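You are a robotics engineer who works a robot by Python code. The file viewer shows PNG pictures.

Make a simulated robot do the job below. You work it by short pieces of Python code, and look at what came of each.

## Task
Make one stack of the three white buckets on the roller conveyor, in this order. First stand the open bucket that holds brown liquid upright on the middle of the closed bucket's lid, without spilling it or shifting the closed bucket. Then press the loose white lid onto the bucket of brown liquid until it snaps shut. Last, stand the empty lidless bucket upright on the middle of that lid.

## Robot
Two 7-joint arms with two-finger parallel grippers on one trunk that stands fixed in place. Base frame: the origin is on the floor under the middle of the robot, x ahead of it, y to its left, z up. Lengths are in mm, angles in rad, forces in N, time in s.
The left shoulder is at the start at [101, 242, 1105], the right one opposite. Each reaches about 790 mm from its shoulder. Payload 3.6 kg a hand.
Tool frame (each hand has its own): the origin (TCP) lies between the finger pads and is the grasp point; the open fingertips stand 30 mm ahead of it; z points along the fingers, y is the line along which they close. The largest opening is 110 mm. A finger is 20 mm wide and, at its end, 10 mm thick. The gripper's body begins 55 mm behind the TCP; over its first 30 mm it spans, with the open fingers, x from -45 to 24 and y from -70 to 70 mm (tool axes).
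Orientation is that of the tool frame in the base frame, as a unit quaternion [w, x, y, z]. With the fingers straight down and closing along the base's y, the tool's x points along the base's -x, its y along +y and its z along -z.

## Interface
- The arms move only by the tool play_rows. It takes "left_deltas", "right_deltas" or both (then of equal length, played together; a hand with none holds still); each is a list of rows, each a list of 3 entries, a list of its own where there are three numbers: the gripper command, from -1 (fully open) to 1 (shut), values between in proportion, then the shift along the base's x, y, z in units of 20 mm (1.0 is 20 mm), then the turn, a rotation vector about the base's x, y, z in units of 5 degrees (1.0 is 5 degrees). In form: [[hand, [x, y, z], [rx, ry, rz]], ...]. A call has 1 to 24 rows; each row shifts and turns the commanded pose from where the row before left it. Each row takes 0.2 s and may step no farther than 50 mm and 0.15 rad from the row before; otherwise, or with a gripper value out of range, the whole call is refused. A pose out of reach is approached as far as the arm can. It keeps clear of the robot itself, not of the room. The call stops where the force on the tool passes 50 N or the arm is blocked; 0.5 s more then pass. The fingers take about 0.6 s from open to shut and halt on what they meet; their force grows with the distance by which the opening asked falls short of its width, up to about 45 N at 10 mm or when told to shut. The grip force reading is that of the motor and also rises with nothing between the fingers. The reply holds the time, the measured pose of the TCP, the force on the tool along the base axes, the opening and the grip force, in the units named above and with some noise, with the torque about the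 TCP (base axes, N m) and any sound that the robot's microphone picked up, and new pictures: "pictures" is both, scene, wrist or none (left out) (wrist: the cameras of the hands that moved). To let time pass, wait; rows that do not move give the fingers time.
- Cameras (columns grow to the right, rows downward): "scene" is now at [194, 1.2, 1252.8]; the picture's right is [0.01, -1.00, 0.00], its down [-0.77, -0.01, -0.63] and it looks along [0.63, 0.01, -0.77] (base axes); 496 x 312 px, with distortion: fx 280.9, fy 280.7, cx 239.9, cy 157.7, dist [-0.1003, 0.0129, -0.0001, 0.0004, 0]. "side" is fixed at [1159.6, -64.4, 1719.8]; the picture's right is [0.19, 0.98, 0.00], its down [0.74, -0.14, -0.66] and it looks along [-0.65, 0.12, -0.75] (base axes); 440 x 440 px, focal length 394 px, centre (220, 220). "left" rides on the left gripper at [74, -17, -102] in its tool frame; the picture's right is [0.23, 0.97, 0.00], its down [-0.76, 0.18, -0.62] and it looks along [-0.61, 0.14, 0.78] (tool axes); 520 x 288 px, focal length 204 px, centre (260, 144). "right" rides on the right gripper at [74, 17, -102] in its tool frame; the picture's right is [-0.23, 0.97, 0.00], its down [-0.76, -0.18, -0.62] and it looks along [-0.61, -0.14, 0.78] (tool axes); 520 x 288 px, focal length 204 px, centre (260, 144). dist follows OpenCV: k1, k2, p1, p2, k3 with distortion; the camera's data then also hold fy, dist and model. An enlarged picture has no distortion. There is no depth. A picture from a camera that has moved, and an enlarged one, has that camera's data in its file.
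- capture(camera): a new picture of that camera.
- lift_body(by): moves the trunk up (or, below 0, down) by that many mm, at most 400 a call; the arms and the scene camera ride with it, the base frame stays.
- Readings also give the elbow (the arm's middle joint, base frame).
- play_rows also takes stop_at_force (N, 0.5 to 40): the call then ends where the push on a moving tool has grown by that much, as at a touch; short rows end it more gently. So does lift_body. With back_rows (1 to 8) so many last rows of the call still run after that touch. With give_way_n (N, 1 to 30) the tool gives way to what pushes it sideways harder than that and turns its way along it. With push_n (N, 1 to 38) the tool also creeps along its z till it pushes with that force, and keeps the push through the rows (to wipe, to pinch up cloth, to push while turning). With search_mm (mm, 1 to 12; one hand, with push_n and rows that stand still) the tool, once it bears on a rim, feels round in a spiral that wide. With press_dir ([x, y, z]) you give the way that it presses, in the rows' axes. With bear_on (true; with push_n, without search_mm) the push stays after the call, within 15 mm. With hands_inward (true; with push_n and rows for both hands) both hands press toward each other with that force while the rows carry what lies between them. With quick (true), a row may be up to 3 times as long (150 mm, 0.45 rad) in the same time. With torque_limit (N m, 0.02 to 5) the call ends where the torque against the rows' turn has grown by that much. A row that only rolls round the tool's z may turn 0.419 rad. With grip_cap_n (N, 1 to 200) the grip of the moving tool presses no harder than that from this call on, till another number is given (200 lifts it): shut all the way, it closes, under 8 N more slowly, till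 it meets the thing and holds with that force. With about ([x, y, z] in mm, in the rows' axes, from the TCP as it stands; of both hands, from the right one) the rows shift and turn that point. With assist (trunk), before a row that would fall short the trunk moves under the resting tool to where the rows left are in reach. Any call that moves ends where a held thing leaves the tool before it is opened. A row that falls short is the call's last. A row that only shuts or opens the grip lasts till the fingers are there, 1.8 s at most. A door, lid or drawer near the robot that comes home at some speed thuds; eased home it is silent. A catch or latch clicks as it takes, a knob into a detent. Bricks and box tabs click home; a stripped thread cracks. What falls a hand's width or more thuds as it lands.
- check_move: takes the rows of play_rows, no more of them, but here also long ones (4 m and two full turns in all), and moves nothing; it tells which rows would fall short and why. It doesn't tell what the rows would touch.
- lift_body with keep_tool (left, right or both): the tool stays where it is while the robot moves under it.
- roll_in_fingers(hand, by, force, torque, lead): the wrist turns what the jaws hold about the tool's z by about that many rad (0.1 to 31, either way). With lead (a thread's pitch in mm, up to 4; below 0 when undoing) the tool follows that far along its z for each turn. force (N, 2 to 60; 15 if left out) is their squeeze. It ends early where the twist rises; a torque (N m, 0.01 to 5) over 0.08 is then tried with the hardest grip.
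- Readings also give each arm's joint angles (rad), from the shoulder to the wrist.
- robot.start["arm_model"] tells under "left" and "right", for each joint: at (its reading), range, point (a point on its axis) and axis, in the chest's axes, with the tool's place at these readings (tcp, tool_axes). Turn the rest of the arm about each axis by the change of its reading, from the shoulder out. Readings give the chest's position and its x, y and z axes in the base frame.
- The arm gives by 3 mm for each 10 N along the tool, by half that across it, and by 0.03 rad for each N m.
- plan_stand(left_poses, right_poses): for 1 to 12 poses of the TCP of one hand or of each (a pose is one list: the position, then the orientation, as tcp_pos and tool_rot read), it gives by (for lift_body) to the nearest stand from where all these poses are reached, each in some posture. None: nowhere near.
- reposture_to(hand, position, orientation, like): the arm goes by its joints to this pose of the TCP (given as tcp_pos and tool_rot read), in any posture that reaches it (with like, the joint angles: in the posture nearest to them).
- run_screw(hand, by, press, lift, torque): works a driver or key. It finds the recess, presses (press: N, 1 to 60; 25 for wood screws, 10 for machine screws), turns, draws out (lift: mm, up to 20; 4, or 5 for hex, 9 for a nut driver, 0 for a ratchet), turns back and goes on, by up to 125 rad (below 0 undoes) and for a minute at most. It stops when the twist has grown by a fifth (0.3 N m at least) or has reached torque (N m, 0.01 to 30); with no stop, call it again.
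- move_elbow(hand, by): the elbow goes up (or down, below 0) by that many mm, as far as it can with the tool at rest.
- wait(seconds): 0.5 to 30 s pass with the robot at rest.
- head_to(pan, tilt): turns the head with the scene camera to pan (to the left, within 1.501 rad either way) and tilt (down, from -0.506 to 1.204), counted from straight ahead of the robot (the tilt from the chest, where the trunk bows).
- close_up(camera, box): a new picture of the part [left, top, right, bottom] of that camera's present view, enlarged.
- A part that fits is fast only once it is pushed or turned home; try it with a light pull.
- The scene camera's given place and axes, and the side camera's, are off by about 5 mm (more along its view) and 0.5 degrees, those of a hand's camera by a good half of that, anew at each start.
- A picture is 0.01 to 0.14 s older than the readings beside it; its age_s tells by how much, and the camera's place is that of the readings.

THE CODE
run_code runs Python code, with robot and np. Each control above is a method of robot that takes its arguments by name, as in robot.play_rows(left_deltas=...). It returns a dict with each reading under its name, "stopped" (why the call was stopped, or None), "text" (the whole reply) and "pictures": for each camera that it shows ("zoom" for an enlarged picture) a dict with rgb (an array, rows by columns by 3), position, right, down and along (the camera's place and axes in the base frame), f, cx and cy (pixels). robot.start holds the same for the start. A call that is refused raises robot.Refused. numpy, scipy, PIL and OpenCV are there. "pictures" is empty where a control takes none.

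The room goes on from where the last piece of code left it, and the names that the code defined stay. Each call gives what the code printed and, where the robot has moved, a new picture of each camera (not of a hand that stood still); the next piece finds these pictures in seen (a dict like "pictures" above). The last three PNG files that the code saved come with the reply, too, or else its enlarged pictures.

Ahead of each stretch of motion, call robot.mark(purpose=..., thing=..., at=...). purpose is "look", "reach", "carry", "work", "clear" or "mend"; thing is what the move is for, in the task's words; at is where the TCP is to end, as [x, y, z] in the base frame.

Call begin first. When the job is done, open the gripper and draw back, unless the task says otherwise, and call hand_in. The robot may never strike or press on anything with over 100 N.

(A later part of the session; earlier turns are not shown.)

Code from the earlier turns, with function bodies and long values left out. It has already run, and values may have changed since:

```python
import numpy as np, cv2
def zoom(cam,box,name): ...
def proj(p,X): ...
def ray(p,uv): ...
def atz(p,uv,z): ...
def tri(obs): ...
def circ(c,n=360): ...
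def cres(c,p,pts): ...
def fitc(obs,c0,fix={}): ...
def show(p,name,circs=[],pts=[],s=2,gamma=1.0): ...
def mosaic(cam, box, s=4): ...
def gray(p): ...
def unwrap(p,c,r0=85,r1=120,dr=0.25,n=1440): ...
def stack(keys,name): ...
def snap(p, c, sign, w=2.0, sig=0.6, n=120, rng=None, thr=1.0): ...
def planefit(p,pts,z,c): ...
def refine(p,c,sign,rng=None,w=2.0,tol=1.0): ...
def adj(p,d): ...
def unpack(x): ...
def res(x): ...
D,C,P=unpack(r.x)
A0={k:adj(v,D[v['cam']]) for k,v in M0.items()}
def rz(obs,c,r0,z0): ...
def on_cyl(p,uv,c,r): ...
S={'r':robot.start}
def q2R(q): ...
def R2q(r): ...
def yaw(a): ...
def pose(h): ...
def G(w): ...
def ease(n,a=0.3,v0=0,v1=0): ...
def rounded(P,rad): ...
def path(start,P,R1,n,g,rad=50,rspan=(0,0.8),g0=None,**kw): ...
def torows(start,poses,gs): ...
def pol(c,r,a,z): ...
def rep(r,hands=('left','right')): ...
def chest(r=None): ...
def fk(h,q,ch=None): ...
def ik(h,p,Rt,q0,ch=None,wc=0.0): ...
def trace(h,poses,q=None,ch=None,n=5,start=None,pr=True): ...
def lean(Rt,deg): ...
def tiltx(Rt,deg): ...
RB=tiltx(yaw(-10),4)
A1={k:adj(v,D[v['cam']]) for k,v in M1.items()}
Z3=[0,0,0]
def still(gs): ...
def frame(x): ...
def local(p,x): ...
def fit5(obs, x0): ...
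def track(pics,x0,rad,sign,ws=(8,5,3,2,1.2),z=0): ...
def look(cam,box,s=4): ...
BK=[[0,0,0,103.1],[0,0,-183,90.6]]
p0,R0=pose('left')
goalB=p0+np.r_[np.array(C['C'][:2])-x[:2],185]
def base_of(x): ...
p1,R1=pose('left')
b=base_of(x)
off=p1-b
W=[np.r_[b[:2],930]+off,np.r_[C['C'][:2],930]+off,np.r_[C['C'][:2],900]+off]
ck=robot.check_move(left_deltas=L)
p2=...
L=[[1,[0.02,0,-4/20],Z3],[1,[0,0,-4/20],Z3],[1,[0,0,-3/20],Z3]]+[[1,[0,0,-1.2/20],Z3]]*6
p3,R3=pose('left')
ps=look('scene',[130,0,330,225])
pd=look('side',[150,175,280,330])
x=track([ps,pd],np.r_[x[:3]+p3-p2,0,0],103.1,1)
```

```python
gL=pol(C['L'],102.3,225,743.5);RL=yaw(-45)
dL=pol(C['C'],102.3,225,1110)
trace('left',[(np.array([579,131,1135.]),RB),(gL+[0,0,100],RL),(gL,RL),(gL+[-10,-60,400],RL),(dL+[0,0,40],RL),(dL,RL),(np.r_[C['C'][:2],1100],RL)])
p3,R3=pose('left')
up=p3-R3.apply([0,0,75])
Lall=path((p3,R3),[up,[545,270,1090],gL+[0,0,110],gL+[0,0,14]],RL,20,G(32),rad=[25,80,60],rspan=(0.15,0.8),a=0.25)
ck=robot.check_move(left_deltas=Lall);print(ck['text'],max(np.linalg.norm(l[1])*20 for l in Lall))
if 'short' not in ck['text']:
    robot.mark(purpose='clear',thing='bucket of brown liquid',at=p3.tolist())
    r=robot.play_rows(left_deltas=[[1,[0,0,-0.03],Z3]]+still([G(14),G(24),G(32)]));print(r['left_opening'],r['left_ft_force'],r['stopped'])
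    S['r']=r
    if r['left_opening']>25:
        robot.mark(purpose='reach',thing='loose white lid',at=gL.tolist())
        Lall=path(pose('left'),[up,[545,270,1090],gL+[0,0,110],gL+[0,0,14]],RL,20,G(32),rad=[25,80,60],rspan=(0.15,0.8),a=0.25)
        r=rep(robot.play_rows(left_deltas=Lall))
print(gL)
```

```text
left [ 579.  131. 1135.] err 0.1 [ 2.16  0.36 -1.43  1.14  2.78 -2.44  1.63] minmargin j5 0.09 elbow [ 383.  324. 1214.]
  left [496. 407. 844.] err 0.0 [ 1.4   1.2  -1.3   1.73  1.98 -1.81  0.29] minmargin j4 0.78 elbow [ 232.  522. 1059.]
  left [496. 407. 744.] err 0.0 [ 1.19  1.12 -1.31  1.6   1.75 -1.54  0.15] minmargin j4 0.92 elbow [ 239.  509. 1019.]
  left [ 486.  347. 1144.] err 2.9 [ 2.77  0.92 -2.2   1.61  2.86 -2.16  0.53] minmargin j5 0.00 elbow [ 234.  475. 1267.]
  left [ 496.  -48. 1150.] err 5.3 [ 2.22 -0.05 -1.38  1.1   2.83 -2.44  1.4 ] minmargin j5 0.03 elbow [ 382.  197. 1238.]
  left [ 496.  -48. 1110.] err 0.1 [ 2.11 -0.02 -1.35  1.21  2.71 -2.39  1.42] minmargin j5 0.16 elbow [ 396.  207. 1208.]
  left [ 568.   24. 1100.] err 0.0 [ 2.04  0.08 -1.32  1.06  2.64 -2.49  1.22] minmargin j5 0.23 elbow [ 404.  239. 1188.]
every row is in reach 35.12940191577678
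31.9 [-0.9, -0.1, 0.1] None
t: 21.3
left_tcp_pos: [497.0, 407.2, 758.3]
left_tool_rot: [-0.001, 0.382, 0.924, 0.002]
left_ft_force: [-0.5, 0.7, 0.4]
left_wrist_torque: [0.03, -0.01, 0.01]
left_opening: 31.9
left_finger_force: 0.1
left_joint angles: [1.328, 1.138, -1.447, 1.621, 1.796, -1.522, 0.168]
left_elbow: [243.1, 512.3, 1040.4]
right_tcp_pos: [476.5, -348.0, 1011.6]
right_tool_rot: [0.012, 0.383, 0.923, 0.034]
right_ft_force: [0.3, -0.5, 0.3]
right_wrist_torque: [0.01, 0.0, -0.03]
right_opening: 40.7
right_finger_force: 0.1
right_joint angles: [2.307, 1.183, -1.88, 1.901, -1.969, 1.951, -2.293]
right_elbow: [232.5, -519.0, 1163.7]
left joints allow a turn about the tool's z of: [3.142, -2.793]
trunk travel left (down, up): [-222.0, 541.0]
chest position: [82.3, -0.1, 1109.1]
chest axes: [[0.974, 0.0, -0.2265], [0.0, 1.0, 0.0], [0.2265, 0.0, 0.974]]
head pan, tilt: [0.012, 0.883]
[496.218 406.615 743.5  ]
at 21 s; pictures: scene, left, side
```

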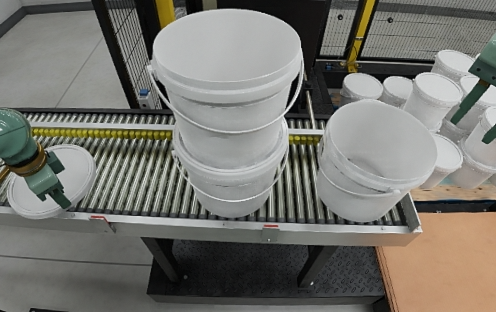

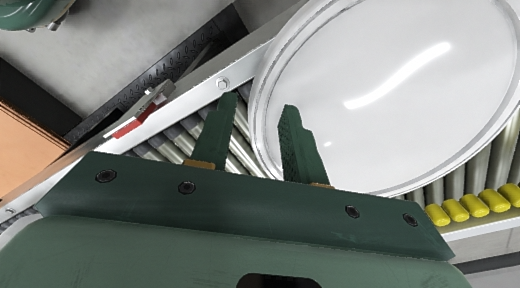

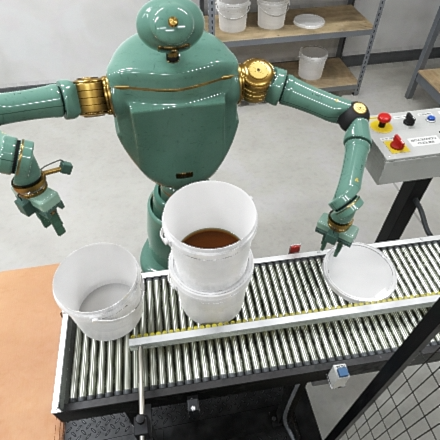

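```python
ps=look('scene',[130,0,330,225]);pd=look('side',[150,175,280,330])
xB=track([ps,pd],x,103.1,1);print('base',base_of(xB));psB,pdB=ps,pd
pw=look('left',[180,0,520,210],3)
xL=track([pw,A1['left'],A0['left'],A0['side']],np.r_[C['L'][:3],0,0],104.2,-1,ws=(3,2,1.2))
pl,Rl=pose('left')
tips=[pl+Rl.apply([sx*10,sy*16,30+dz]) for sx in (-1,1) for sy in (-1,1) for dz in (14.8,)]
show(pw,'a',[C['L'],np.r_[C['L'][:2],713.5,95.1],np.r_[C['L'][:2],701,110.4]],tips,s=1,gamma=2.5)
p=zoom('left',[215,70,325,170],'b0');show(p,'b',gamma=3)
```

```text
pose [ 567.62   24.43 1066.85    0.07   -0.11] n [118, 118] med 0.09 inl 230
base [567.956  24.639 883.849]
pose [568.54 478.95 717.75   0.11   0.16] n [41, 60, 120, 96] med 0.2 inl 265
b0 {'position': array([432.8, 444.6, 860.2]), 'right': array([0.526, 0.85 , 0.005]), 'down': array([ 0.665, -0.415,  0.621]), 'along': array([ 0.53 , -0.324, -0.784]), 'f': 587.9, 'cx': 231.2, 'cy': 213.1, 'age_s': 0.019, 'rgb': (288, 520, 3)}
at 21 s; pictures: a.png, b0.png, b.png
```

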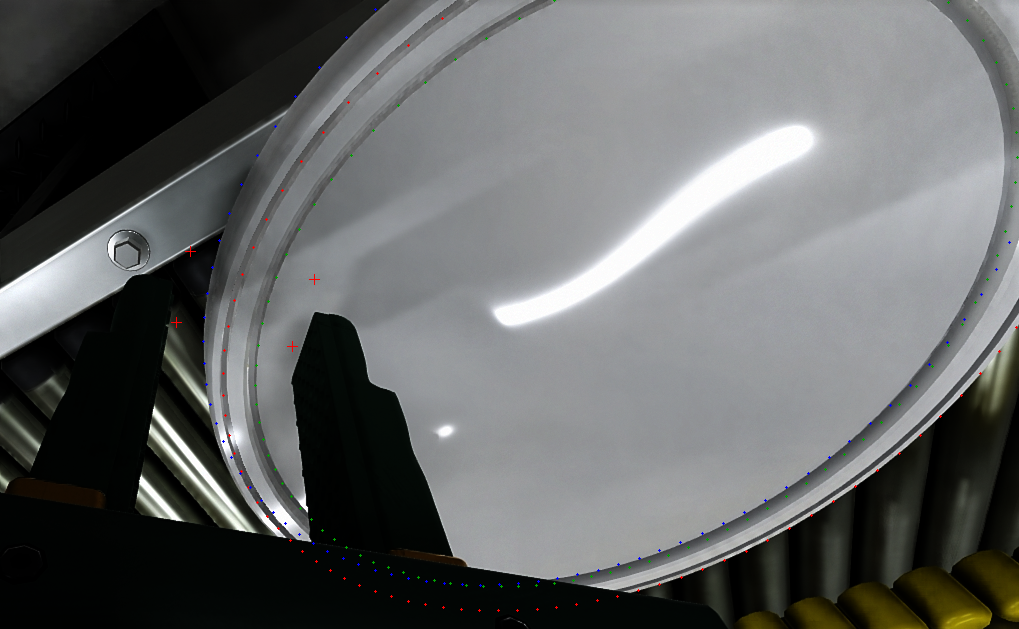

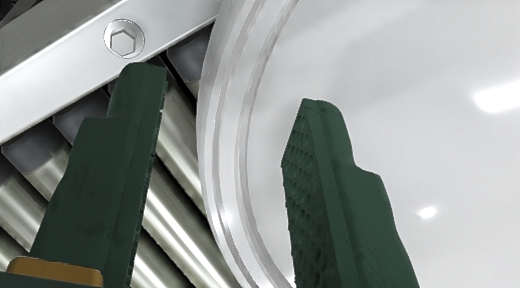

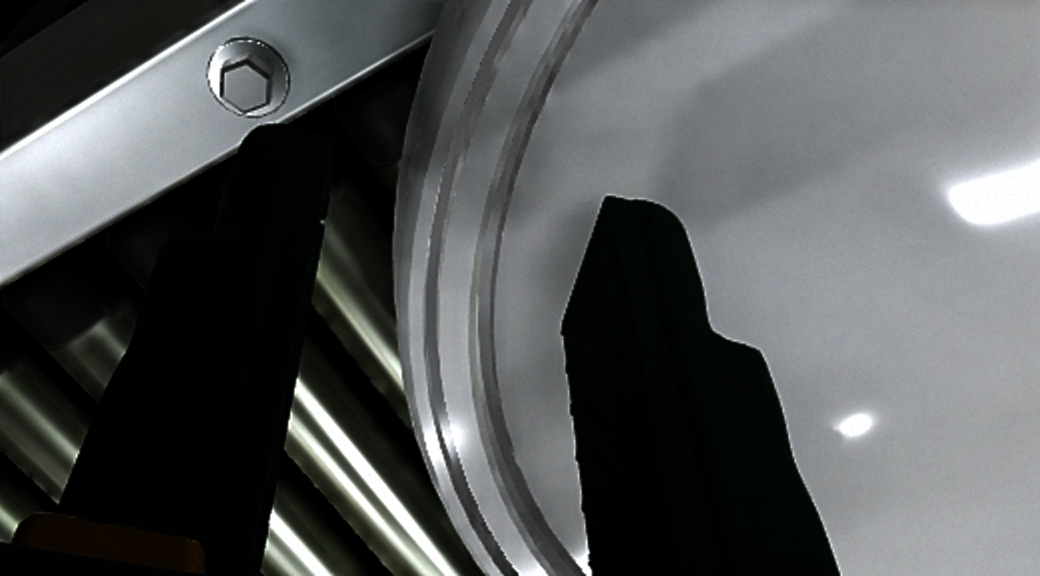

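```python
g=G(32)
L=[[g,[-0.03,-0.025,-5/20],Z3],[g,[-0.02,-0.015,-4/20],Z3],[g,[0,0,-3/20],Z3]]+[[g,[0,0,-1/20],Z3]]*7
r=rep(robot.play_rows(left_deltas=L,stop_at_force=3))
p=zoom('left',[215,70,325,170],'b0');show(p,'b',gamma=2.5)
```

```text
t: 24.0
left_tcp_pos: [496.3, 404.0, 740.1]
left_tool_rot: [0.0, 0.382, 0.924, 0.002]
left_ft_force: [0.5, 1.4, -0.7]
left_wrist_torque: [0.04, -0.04, -0.02]
left_opening: 32.1
left_finger_force: 0.1
left_joint angles: [1.293, 1.121, -1.45, 1.599, 1.759, -1.477, 0.148]
left_elbow: [242.2, 510.4, 1029.2]
right_tcp_pos: [476.4, -348.1, 1011.6]
right_tool_rot: [0.012, 0.383, 0.923, 0.034]
right_ft_force: [-0.2, -0.5, 0.2]
right_wrist_torque: [0.01, -0.02, 0.0]
right_opening: 40.7
right_finger_force: 0.1
right_joint angles: [2.307, 1.183, -1.88, 1.901, -1.969, 1.951, -2.293]
right_elbow: [232.5, -519.0, 1163.7]
left joints allow a turn about the tool's z of: [3.142, -2.793]
trunk travel left (down, up): [-222.0, 541.0]
chest position: [82.2, -0.1, 1109.1]
chest axes: [[0.974, 0.0, -0.2264], [0.0, 1.0, 0.0], [0.2264, 0.0, 0.974]]
head pan, tilt: [0.012, 0.883]
stopped in row 10 (left hand): the force on the tool changed by as much as was asked; the commanded pose now lies on the row's line, as far along as the tool got
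b0 {'position': array([431. , 443.1, 842.8]), 'right': array([0.526, 0.85 , 0.004]), 'down': array([ 0.664, -0.414,  0.622]), 'along': array([ 0.531, -0.325, -0.783]), 'f': 587.9, 'cx': 231.2, 'cy': 213.1, 'age_s': 0.042, 'rgb': (288, 520, 3)}
at 24 s; pictures: scene, left, side, b0.png, b.png
```

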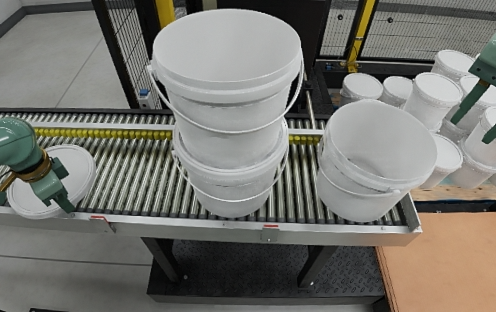

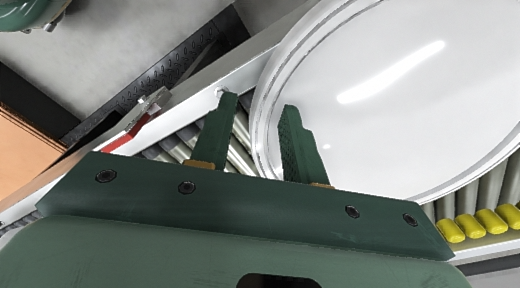

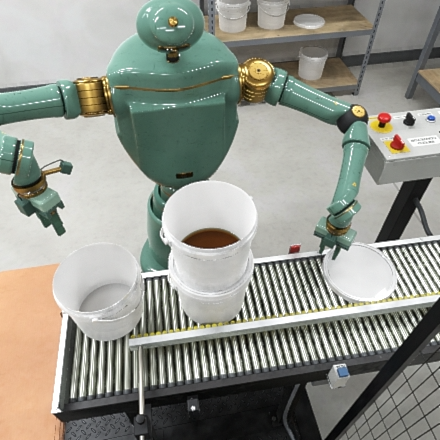

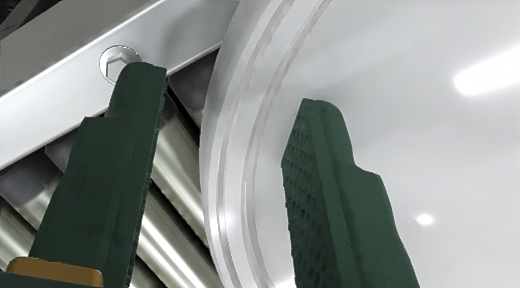

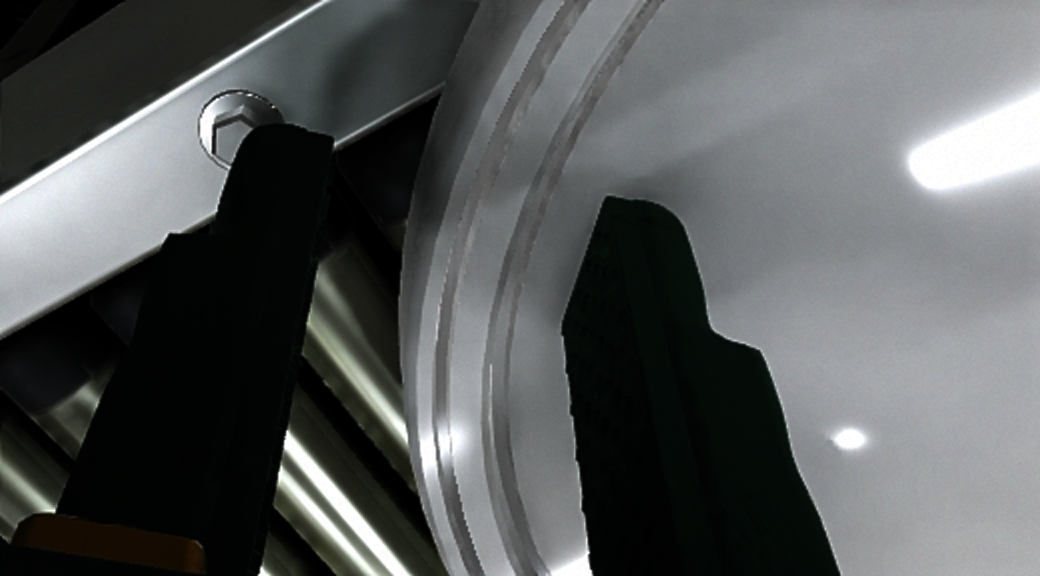

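```python
pw=look('left',[180,0,520,210],3)
xL1=track([pw],xL,104.2,-1,ws=(3,2,1.2))
r=rep(robot.play_rows(left_deltas=still([G(22),G(16),G(10),1,1,1])))
pw=look('left',[180,0,520,210],3);pd=look('side',[310,220,420,330]);ps=look('scene',[0,135,120,225])
xL2=track([pw,pd],xL,104.2,-1,ws=(6,4,3,2,1.2))
LD=[[0,0,0,104.2],[0,0,-4.5,95.1],[0,0,-17,110.4]]
show(local(pw,xL2),'a',LD,s=1,gamma=2.5);show(local(pd,xL2),'b',LD,s=2,gamma=2.5);show(local(ps,xL2),'c',LD,s=1.5,gamma=1.2)
```

```text
pose [568.18 478.27 716.     0.51  -0.75] n [38] med 0.08 inl 34
t: 25.8
left_tcp_pos: [496.0, 404.0, 740.2]
left_tool_rot: [-0.001, 0.382, 0.924, -0.001]
left_ft_force: [0.2, -0.1, 1.2]
left_mean force: [0.0, -0.05, 1.1]
left_wrist_torque: [-0.02, 0.01, 0.05]
left_opening: 12.0
left_finger_force: 43.4
left_joint angles: [1.292, 1.121, -1.449, 1.595, 1.766, -1.477, 0.141]
left_elbow: [242.2, 510.4, 1029.2]
right_tcp_pos: [476.5, -348.1, 1011.5]
right_tool_rot: [0.012, 0.383, 0.923, 0.034]
right_ft_force: [-0.1, 1.0, 0.0]
right_mean force: [-0.15, -0.07, -0.18]
right_wrist_torque: [0.04, 0.04, -0.01]
right_opening: 40.7
right_finger_force: 0.0
right_joint angles: [2.307, 1.183, -1.88, 1.901, -1.969, 1.951, -2.293]
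right_elbow: [232.5, -519.0, 1163.7]
left joints allow a turn about the tool's z of: [3.142, -2.793]
trunk travel left (down, up): [-222.0, 541.0]
chest position: [82.3, -0.2, 1109.1]
chest axes: [[0.974, 0.0, -0.2264], [0.0, 1.0, 0.0001], [0.2264, -0.0001, 0.974]]
head pan, tilt: [0.012, 0.883]
pose [566.48 477.34 717.6    0.23   0.09] n [28, 106] med 0.15 inl 113
at 26 s; pictures: scene, left, side, a.png, b.png, c.png
```

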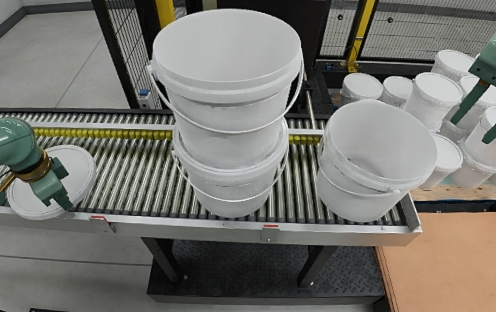

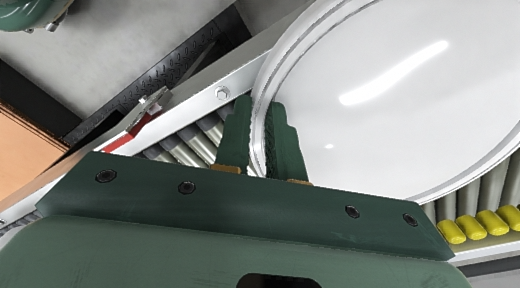

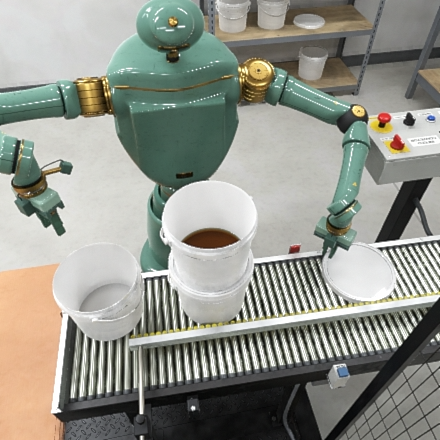

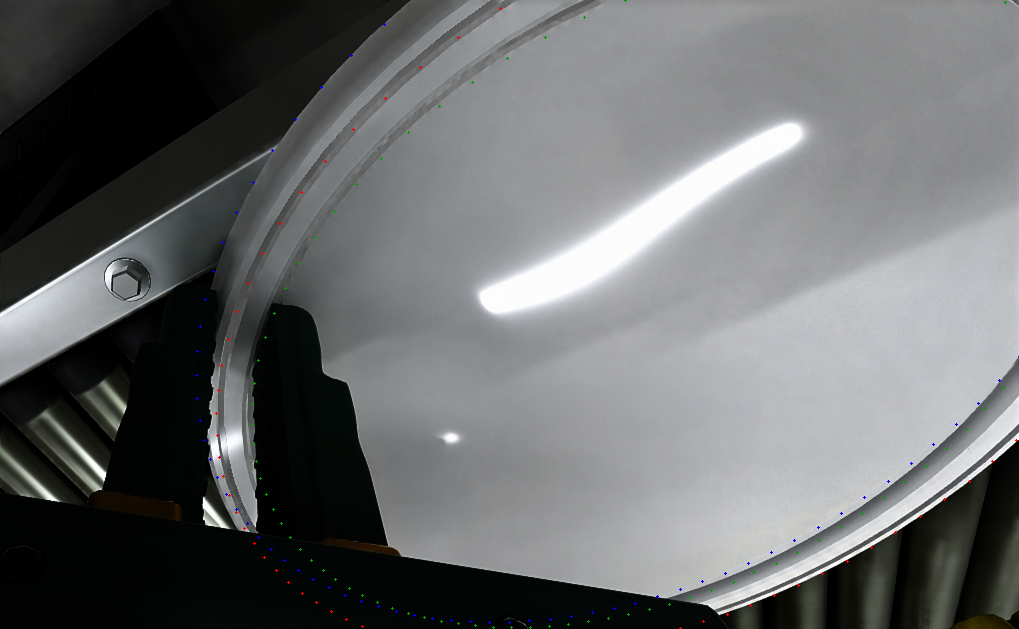

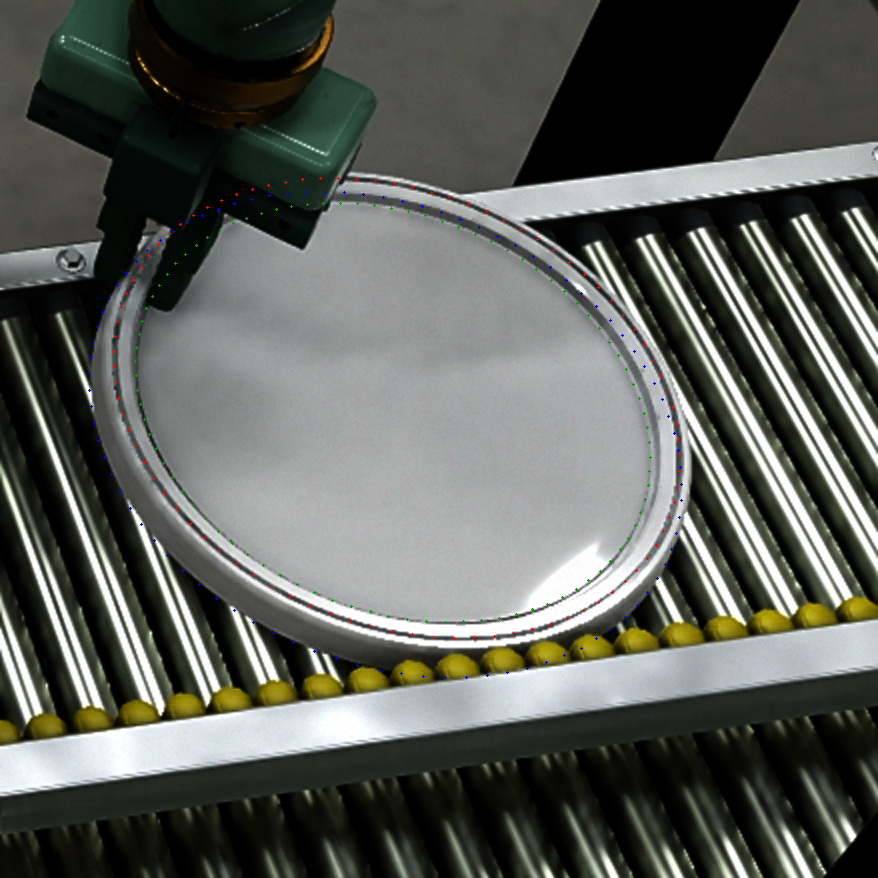

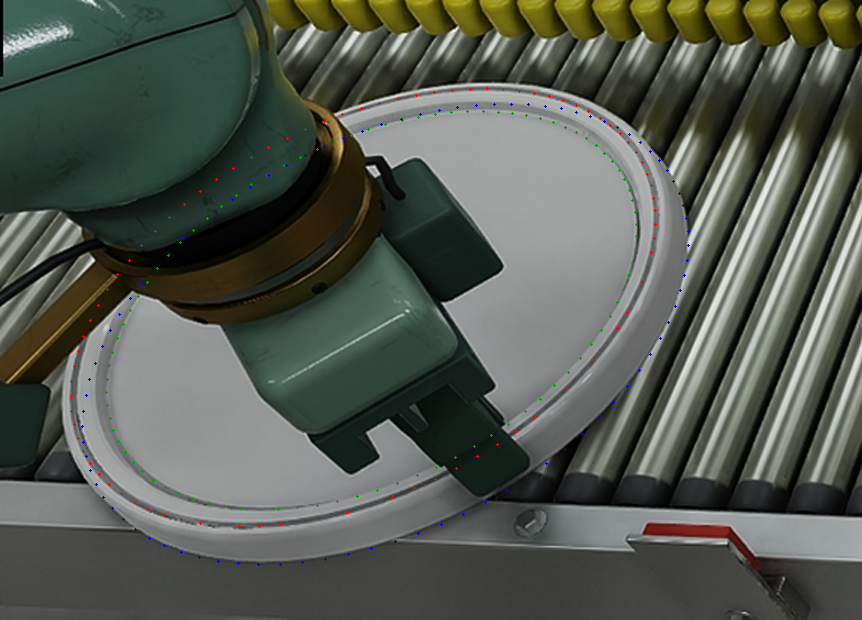

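```python
p0,R0=pose('left');offL=p0-xL2[:3]
goalL=np.r_[xB[:2],xB[2]+8]+offL
robot.mark(purpose='carry',thing='loose white lid',at=goalL.tolist())
r=rep(robot.play_rows(left_deltas=path((p0,R0),[p0+[0,0,10],p0+[-4,-3,50]],None,5,1,rad=10,a=0.5)))
p1,R1=pose('left')
pw=look('left',[180,0,520,210],3);pd=look('side',[310,215,420,325]);ps=look('scene',[0,115,120,225])
xL3=track([pw,pd,ps],np.r_[xL2[:3]+p1-p0,0,0],104.2,-1,ws=(4,3,2,1.2))
show(local(pw,xL3),'a',LD,s=1,gamma=2.5);show(local(pd,xL3),'b',LD,s=2,gamma=2.5);show(local(ps,xL3),'c',LD,s=1.5,gamma=1.2)
```

```text
t: 27.2
left_tcp_pos: [491.1, 400.3, 789.5]
left_tool_rot: [-0.001, 0.382, 0.924, -0.001]
left_ft_force: [0.6, -0.2, -0.4]
left_wrist_torque: [-0.05, 0.04, -0.01]
left_opening: 12.0
left_finger_force: 42.9
left_joint angles: [1.375, 1.18, -1.422, 1.702, 1.864, -1.614, 0.229]
left_elbow: [235.3, 521.0, 1050.2]
right_tcp_pos: [476.5, -348.0, 1011.5]
right_tool_rot: [0.012, 0.383, 0.923, 0.031]
right_ft_force: [1.0, 0.0, 0.1]
right_wrist_torque: [-0.04, -0.01, 0.02]
right_opening: 40.7
right_finger_force: 0.0
right_joint angles: [2.307, 1.183, -1.88, 1.901, -1.969, 1.951, -2.293]
right_elbow: [232.5, -519.0, 1163.7]
left joints allow a turn about the tool's z of: [3.142, -2.793]
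trunk travel left (down, up): [-222.0, 541.0]
chest position: [82.3, 0.0, 1109.1]
chest axes: [[0.974, 0.0, -0.2265], [0.0, 1.0, -0.0001], [0.2265, 0.0001, 0.974]]
head pan, tilt: [0.012, 0.883]
pose [562.44 473.66 767.27  -0.03   0.3 ] n [11, 106, 85] med 0.09 inl 184
at 27 s; pictures: scene, left, side, a.png, b.png, c.png
```

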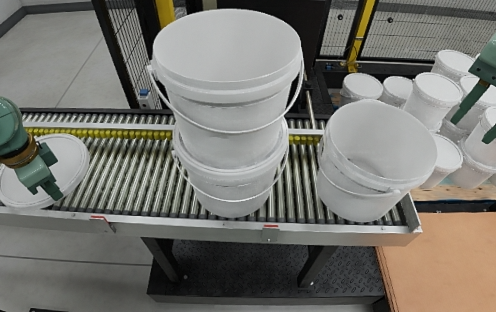

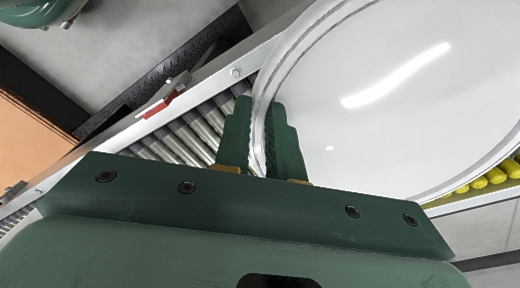

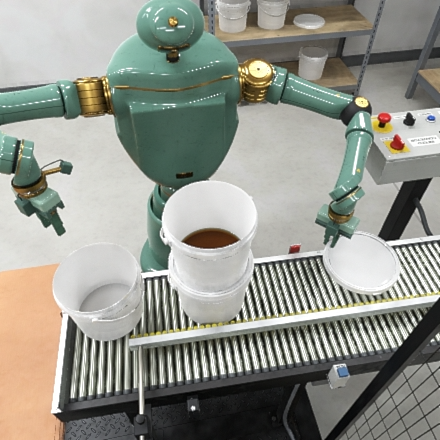

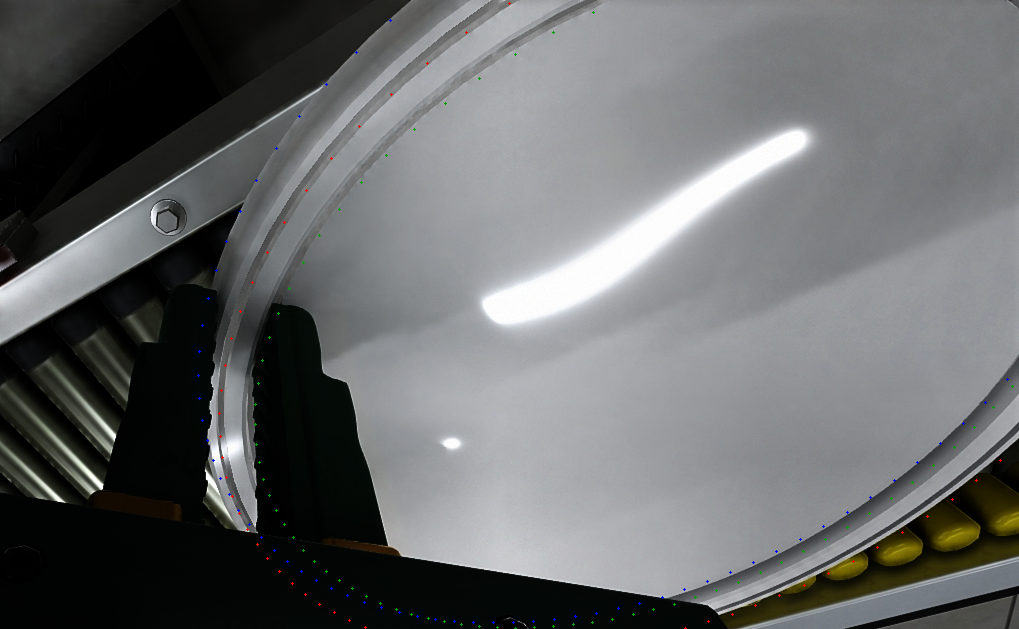

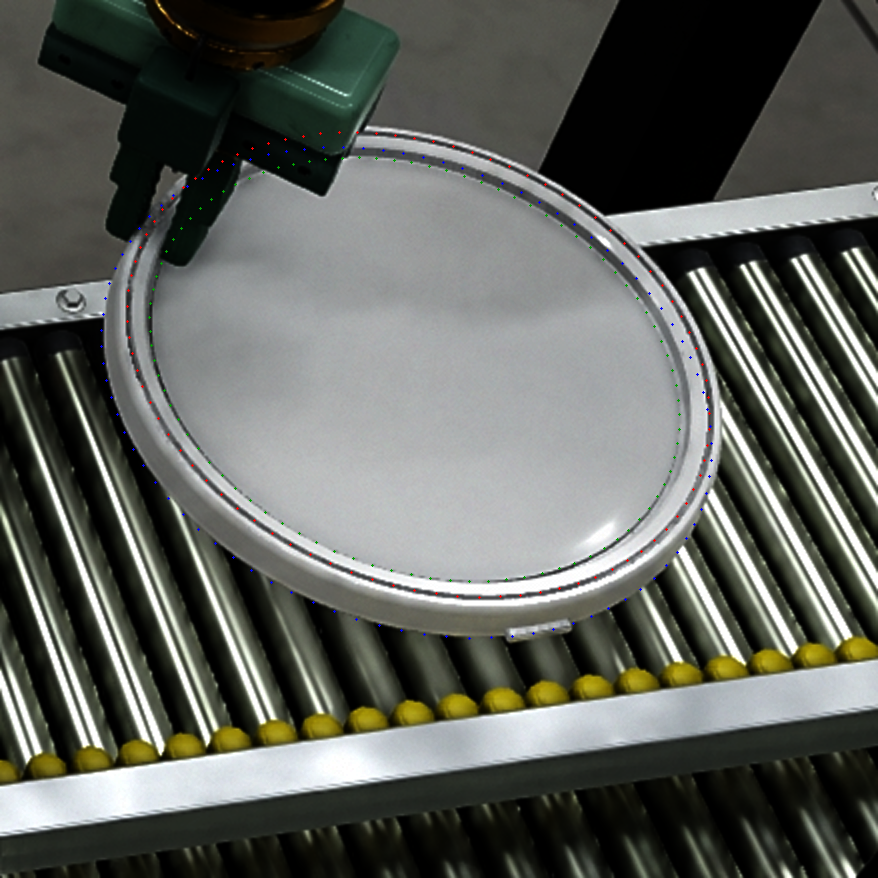

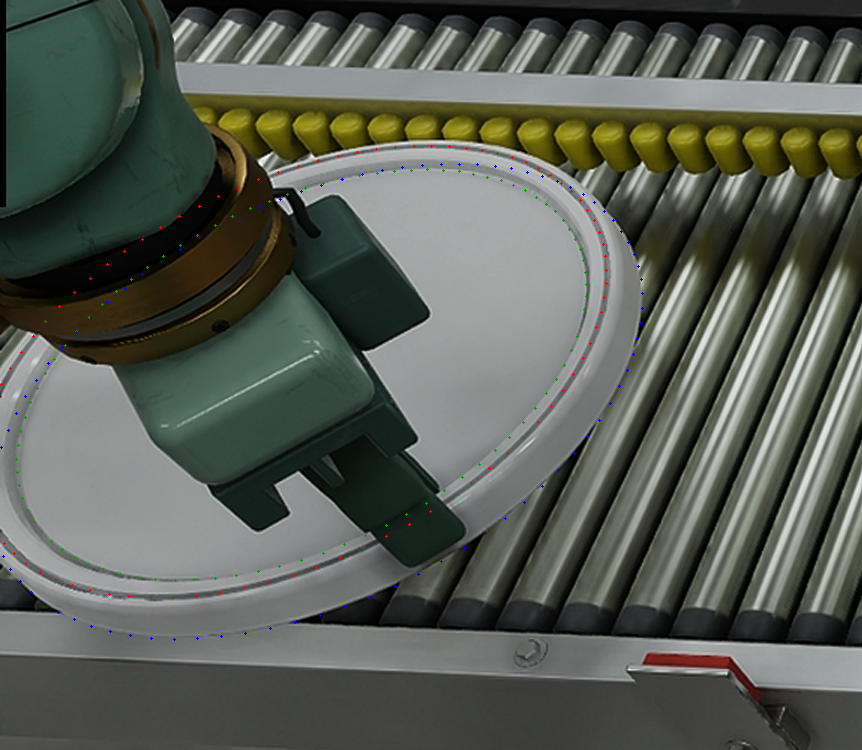

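```python
p1,R1=pose('left');offL=p1-xL3[:3]
W=[np.array([565,320,1110])+offL,np.r_[xB[:2],1110]+offL,np.r_[xB[:2],1092]+offL]
L=path((p1,R1),W,None,22,1,rad=[70,25],a=0.25)
ck=robot.check_move(left_deltas=L);print(ck['text'],max(np.linalg.norm(l[1])*20 for l in L))
if 'short' not in ck['text']:
    r=rep(robot.play_rows(left_deltas=L))
    p2,R2=pose('left')
    ps=look('scene',[130,0,330,150]);pd=look('side',[150,165,280,280]);pw=look('left',[180,0,520,210],3)
    xL4=track([ps,pd],np.r_[xL3[:3]+p2-p1,0,0],104.2,-1,ws=(3,2,1.2));print('pred',xL3[:3]+p2-p1,'bucket',xB)
    show(local(ps,xL4),'a',LD,s=1.5);show(local(pd,xL4),'b',LD,s=2,gamma=2);show(local(pw,xL4),'c',LD,s=1,gamma=2)
```

```text
every row is in reach 37.17420961323323
t: 31.9
left_tcp_pos: [496.0, -47.0, 1115.5]
left_tool_rot: [-0.001, 0.382, 0.924, -0.001]
left_ft_force: [0.2, 0.2, -0.5]
left_wrist_torque: [-0.03, -0.02, 0.02]
left_opening: 12.0
left_finger_force: 42.5
left_joint angles: [2.292, -0.003, -1.614, 1.197, 2.775, -2.11, 1.162]
left_elbow: [375.1, 210.0, 1255.1]
right_tcp_pos: [476.5, -348.2, 1011.5]
right_tool_rot: [0.013, 0.382, 0.923, 0.032]
right_ft_force: [-0.5, 0.0, 0.2]
right_wrist_torque: [-0.01, 0.01, 0.0]
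right_opening: 40.7
right_finger_force: 0.0
right_joint angles: [2.306, 1.183, -1.88, 1.901, -1.969, 1.948, -2.292]
right_elbow: [227.8, -520.5, 1166.0]
left joints allow a turn about the tool's z of: [4.712, -1.92]
trunk travel left (down, up): [-222.0, 541.0]
chest position: [82.0, -0.7, 1109.5]
chest axes: [[0.9742, 0.0, -0.2256], [0.0, 1.0, 0.0002], [0.2256, -0.0002, 0.9742]]
head pan, tilt: [0.012, 0.883]
pose [ 570.17   27.61 1092.25   -0.22   -0.1 ] n [29, 117] med 0.15 inl 116
pred [ 567.34    26.359 1093.268] bucket [ 567.619   24.431 1066.849    0.065   -0.105]
at 32 s; pictures: scene, left, side, a.png, b.png, c.png
```

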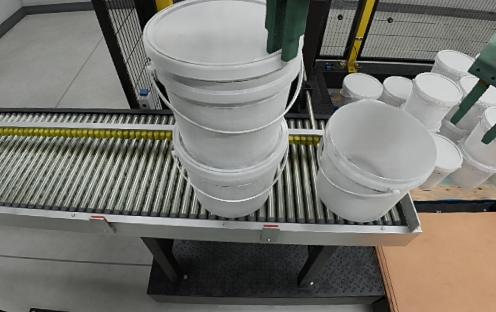

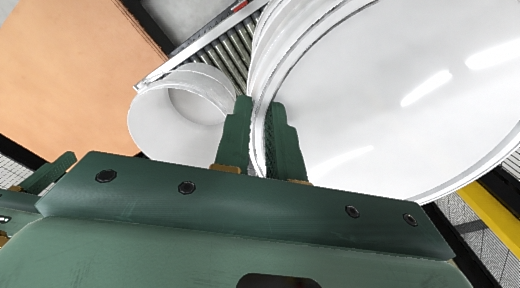

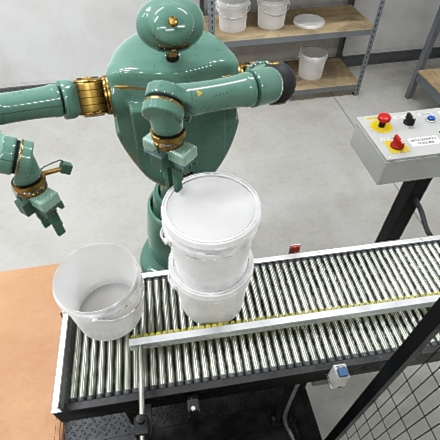

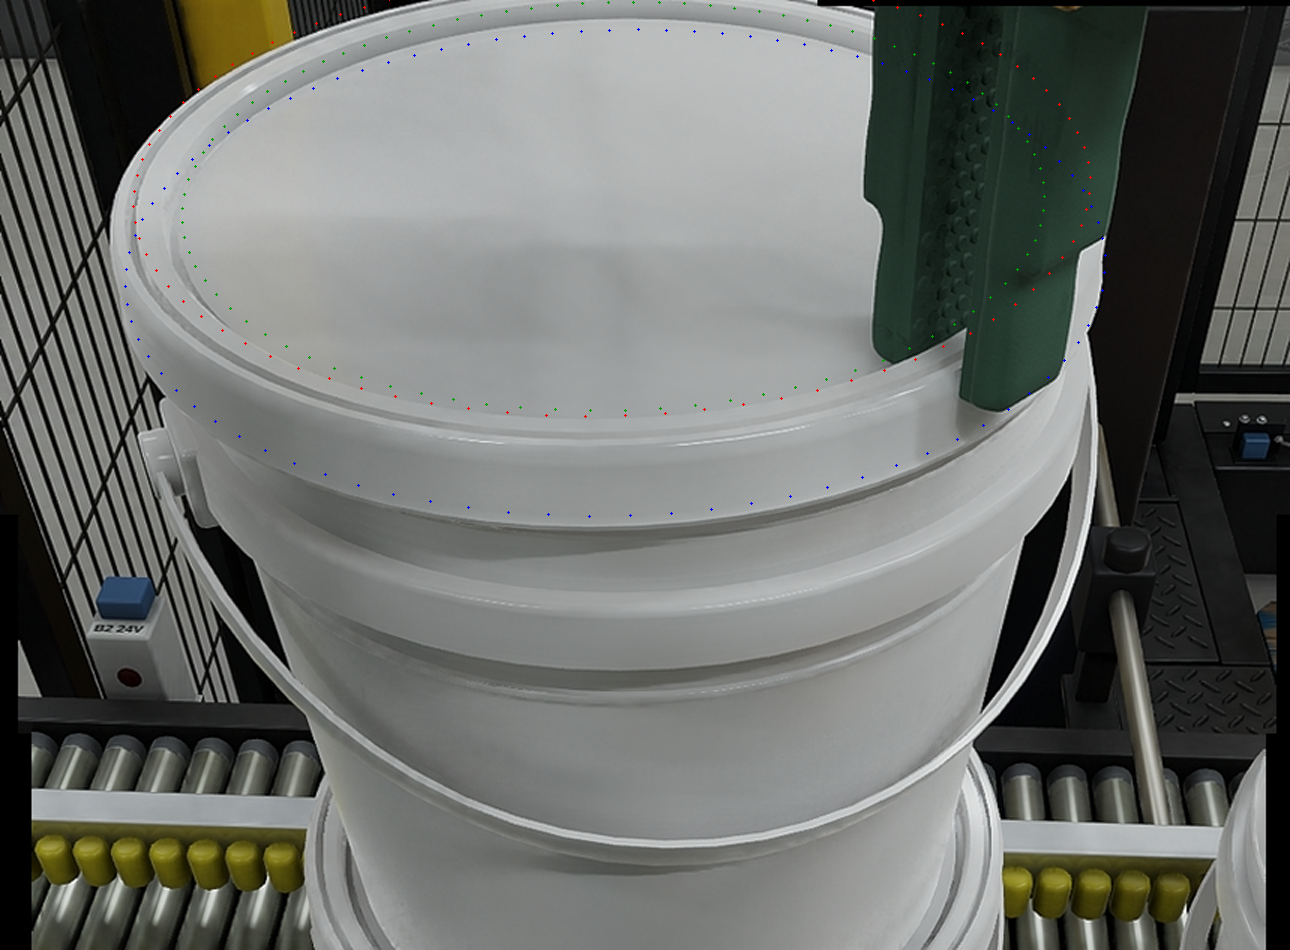

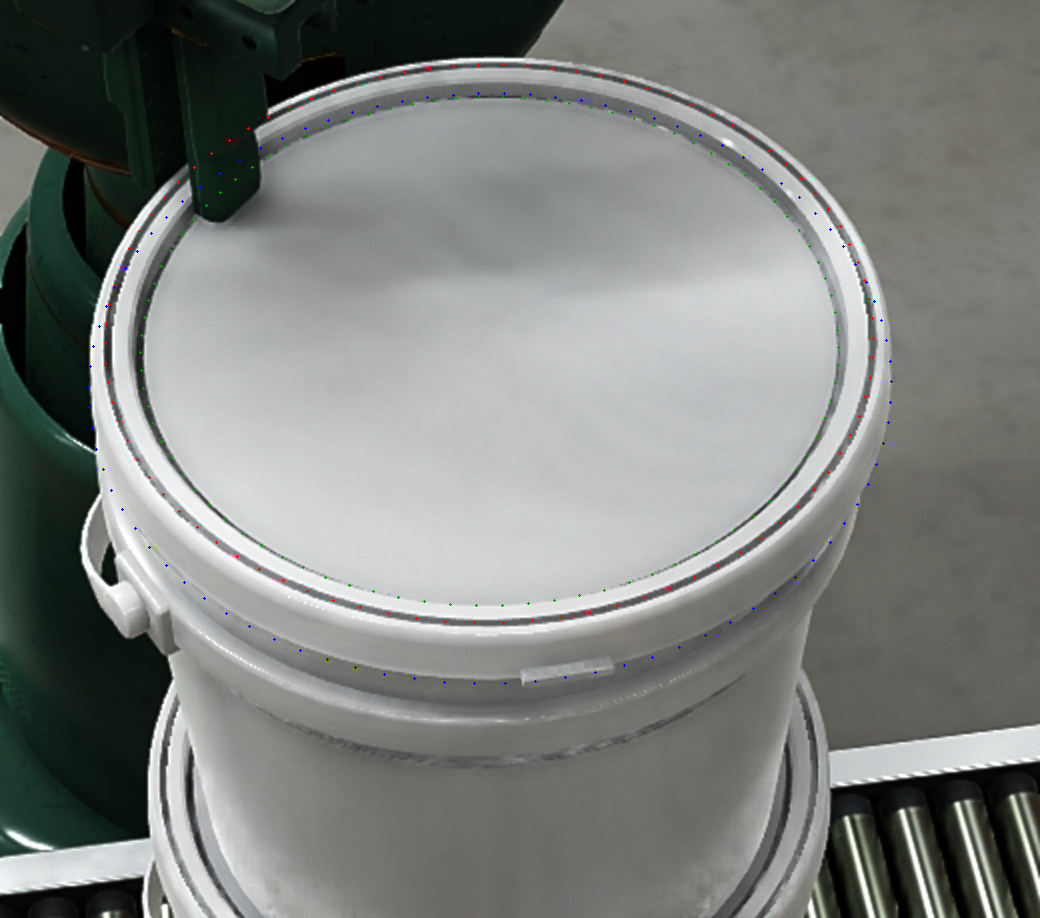

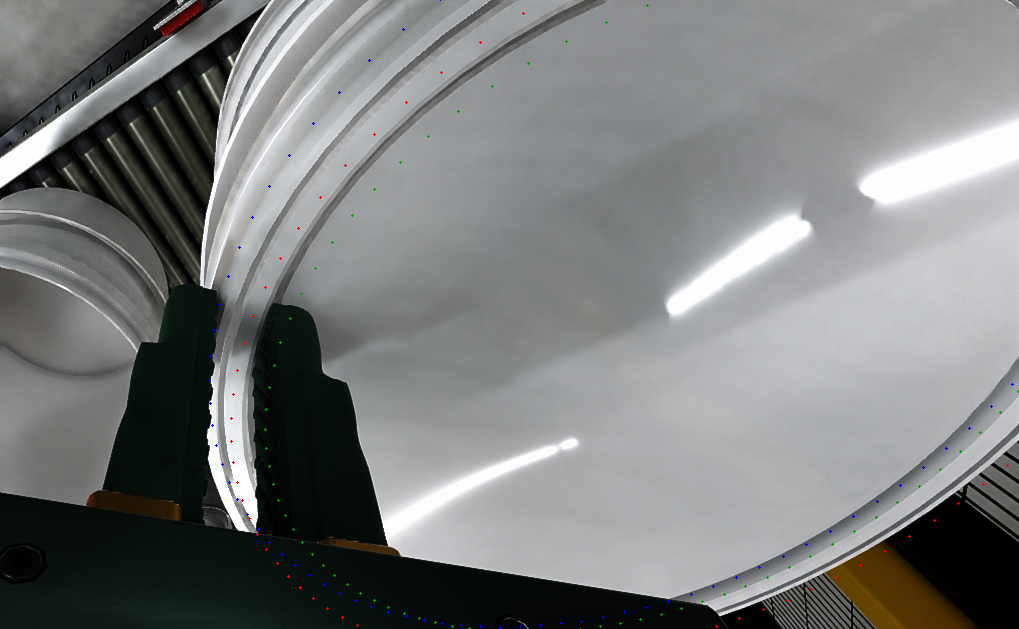

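```python
sp=np.array([(600,434),(400,410),(250,355),(132,220),(800,412),(250,70),(400,18)])/1.5
dp=snap(local(pd,xL4),[0,0,0,104.2],-1,w=1.2)
xx,e=fit5([(ps,np.repeat(sp,5,0),104.2,0),(pd,dp,104.2,0)],[567.5,28,1089.5,0,0]);print(xx,e[:35:5])
xL4=track([ps,pd],xx,104.2,-1,ws=(1.5,1.2))
track([pw,pd],xx,104.2,-1,ws=(2,1.5,1.2))
show(local(ps,xL4),'a',LD,s=1.5);show(local(pw,xL4),'c',LD,s=1,gamma=2)
```

```text
[ 567.701   27.916 1089.523   -0.056    0.215] [-0.007 -1.546 -2.17  -0.046  0.051 -0.02  -2.543]
pose [ 567.6    28.02 1089.53   -0.07    0.03] n [68, 117] med 0.22 inl 169
pose [ 567.27   28.01 1089.09   -0.08    0.22] n [24, 117] med 0.13 inl 124
at 32 s; pictures: a.png, c.png
```

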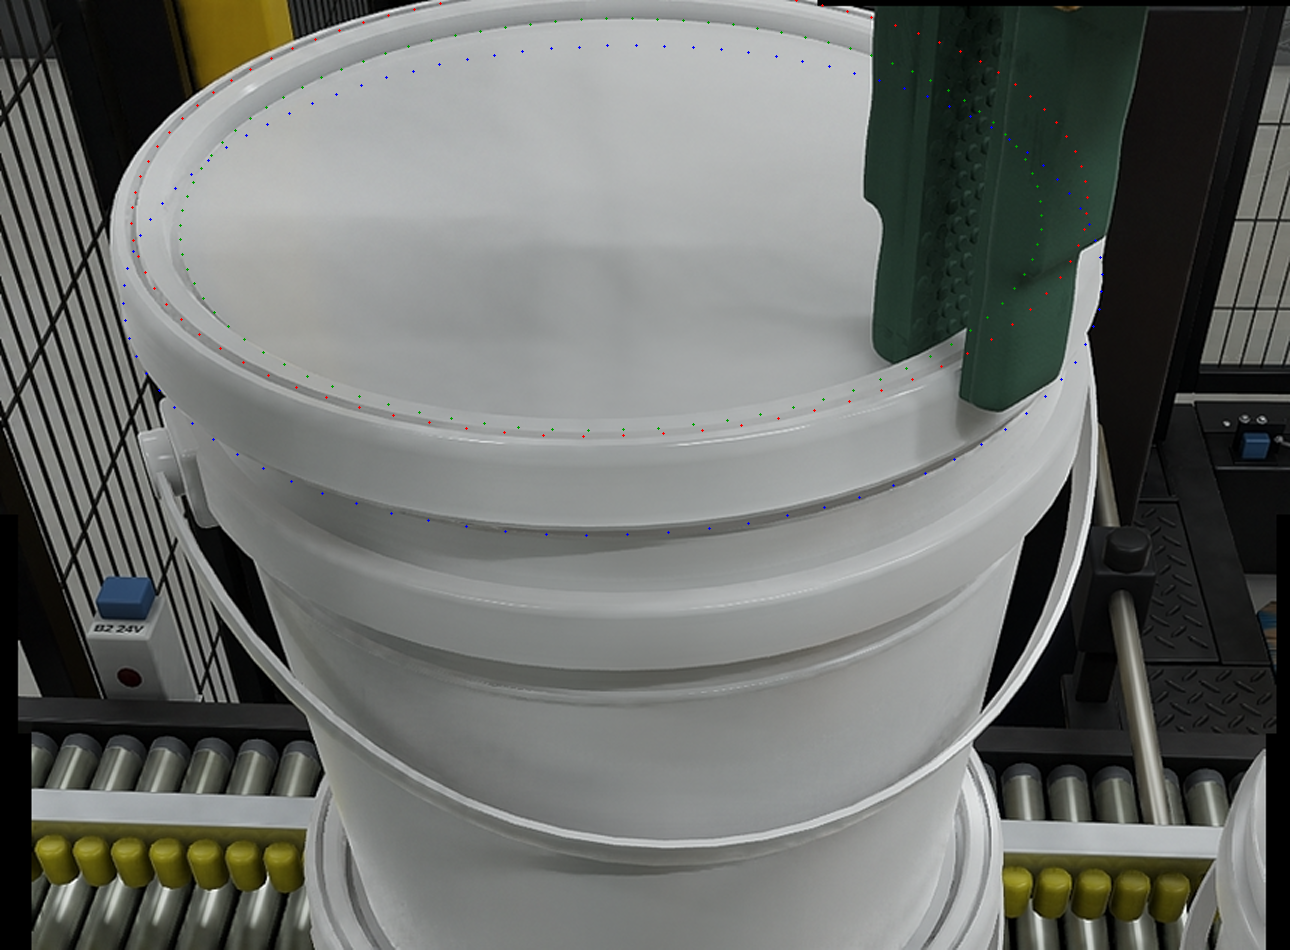

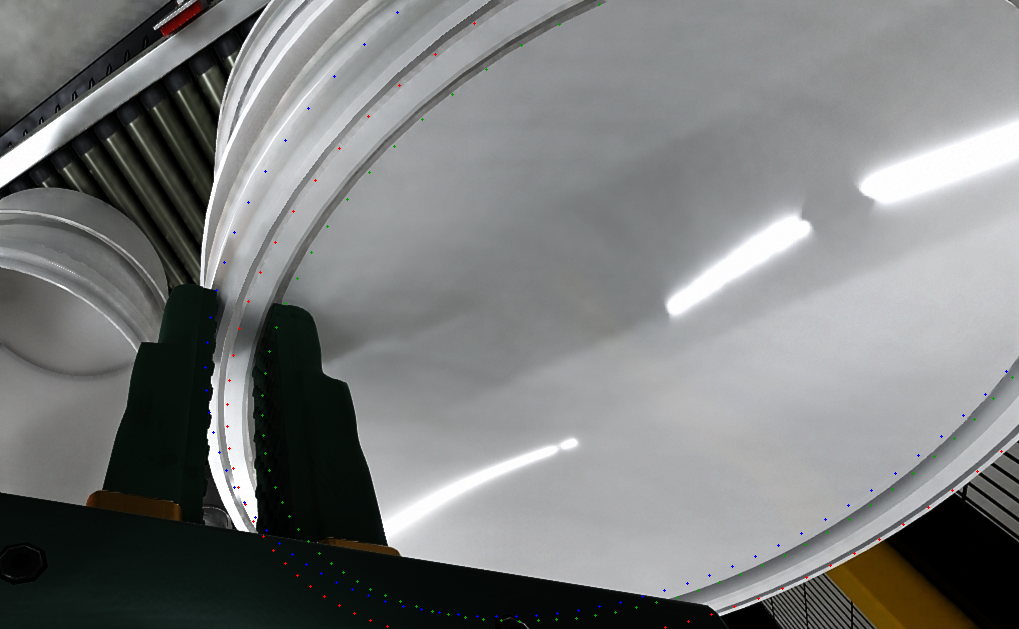

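```python
def lidpose(x0,ws=(1.8,1.2)):
    global ps,pd
    ps=look('scene',[130,0,330,150]);pd=look('side',[150,165,280,280])
    return track([ps,pd],x0,104.2,-1,ws=ws)
p2,R2=pose('left');d=xB[:2]-xL4[:2]
r=robot.play_rows(left_deltas=[[1,[d[0]/40,d[1]/40,-1.5/20],Z3]]*2);S['r']=r
p3,R3=pose('left');print(p3,r['left_ft_force'])
xL5=lidpose(np.r_[xL4[:3]+p3-p2,0,0]);d=xB[:2]-xL5[:2];print(d)
if np.linalg.norm(d)<2.5:
    L=[[1,[d[0]/20*.7,d[1]/20*.7,-2/20],Z3],[1,[0,0,-2/20],Z3]]+[[1,[0,0,-1.2/20],Z3]]*10
    r=rep(robot.play_rows(left_deltas=L,stop_at_force=4))
    p4,R4=pose('left')
    xL6=lidpose(np.r_[xL5[:3]+p4-p3,0,0])
    show(local(ps,xL6),'a',LD,s=1.5);show(local(pd,xL6),'b',LD,s=2,gamma=2)
```

```text
[ 497.4  -51.9 1110.8] [-0.3, -0.1, -0.8]
pose [ 567.49   24.24 1086.34   -0.16    0.04] n [77, 99] med 0.15 inl 156
[0.129 0.186]
t: 35.4
left_tcp_pos: [498.3, -51.2, 1097.5]
left_tool_rot: [-0.001, 0.381, 0.924, -0.001]
left_ft_force: [0.0, 0.5, 0.5]
left_wrist_torque: [0.0, 0.03, 0.07]
left_opening: 12.3
left_finger_force: 43.8
left_joint angles: [2.255, -0.009, -1.6, 1.215, 2.728, -2.094, 1.178]
left_elbow: [380.0, 207.9, 1244.4]
right_tcp_pos: [476.5, -348.2, 1011.5]
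right_tool_rot: [0.013, 0.382, 0.923, 0.032]
right_ft_force: [-0.3, -0.2, 0.5]
right_wrist_torque: [0.02, -0.03, -0.01]
right_opening: 40.7
right_finger_force: 0.1
right_joint angles: [2.311, 1.183, -1.878, 1.901, -1.969, 1.953, -2.293]
right_elbow: [233.4, -520.2, 1170.1]
left joints allow a turn about the tool's z of: [4.712, -1.92]
trunk travel left (down, up): [-222.0, 541.0]
chest position: [82.6, 0.2, 1108.1]
chest axes: [[0.9738, 0.0001, -0.2272], [-0.0001, 1.0, 0.0001], [0.2272, -0.0001, 0.9738]]
head pan, tilt: [0.012, 0.883]
stopped in row 12 (left hand): the force on the tool changed by as much as was asked; the commanded pose now lies on the row's line, as far along as the tool got
pose [ 567.93   24.08 1073.88    0.05   -0.09] n [87, 117] med 0.18 inl 197
at 35 s; pictures: scene, left, side, a.png, b.png
```

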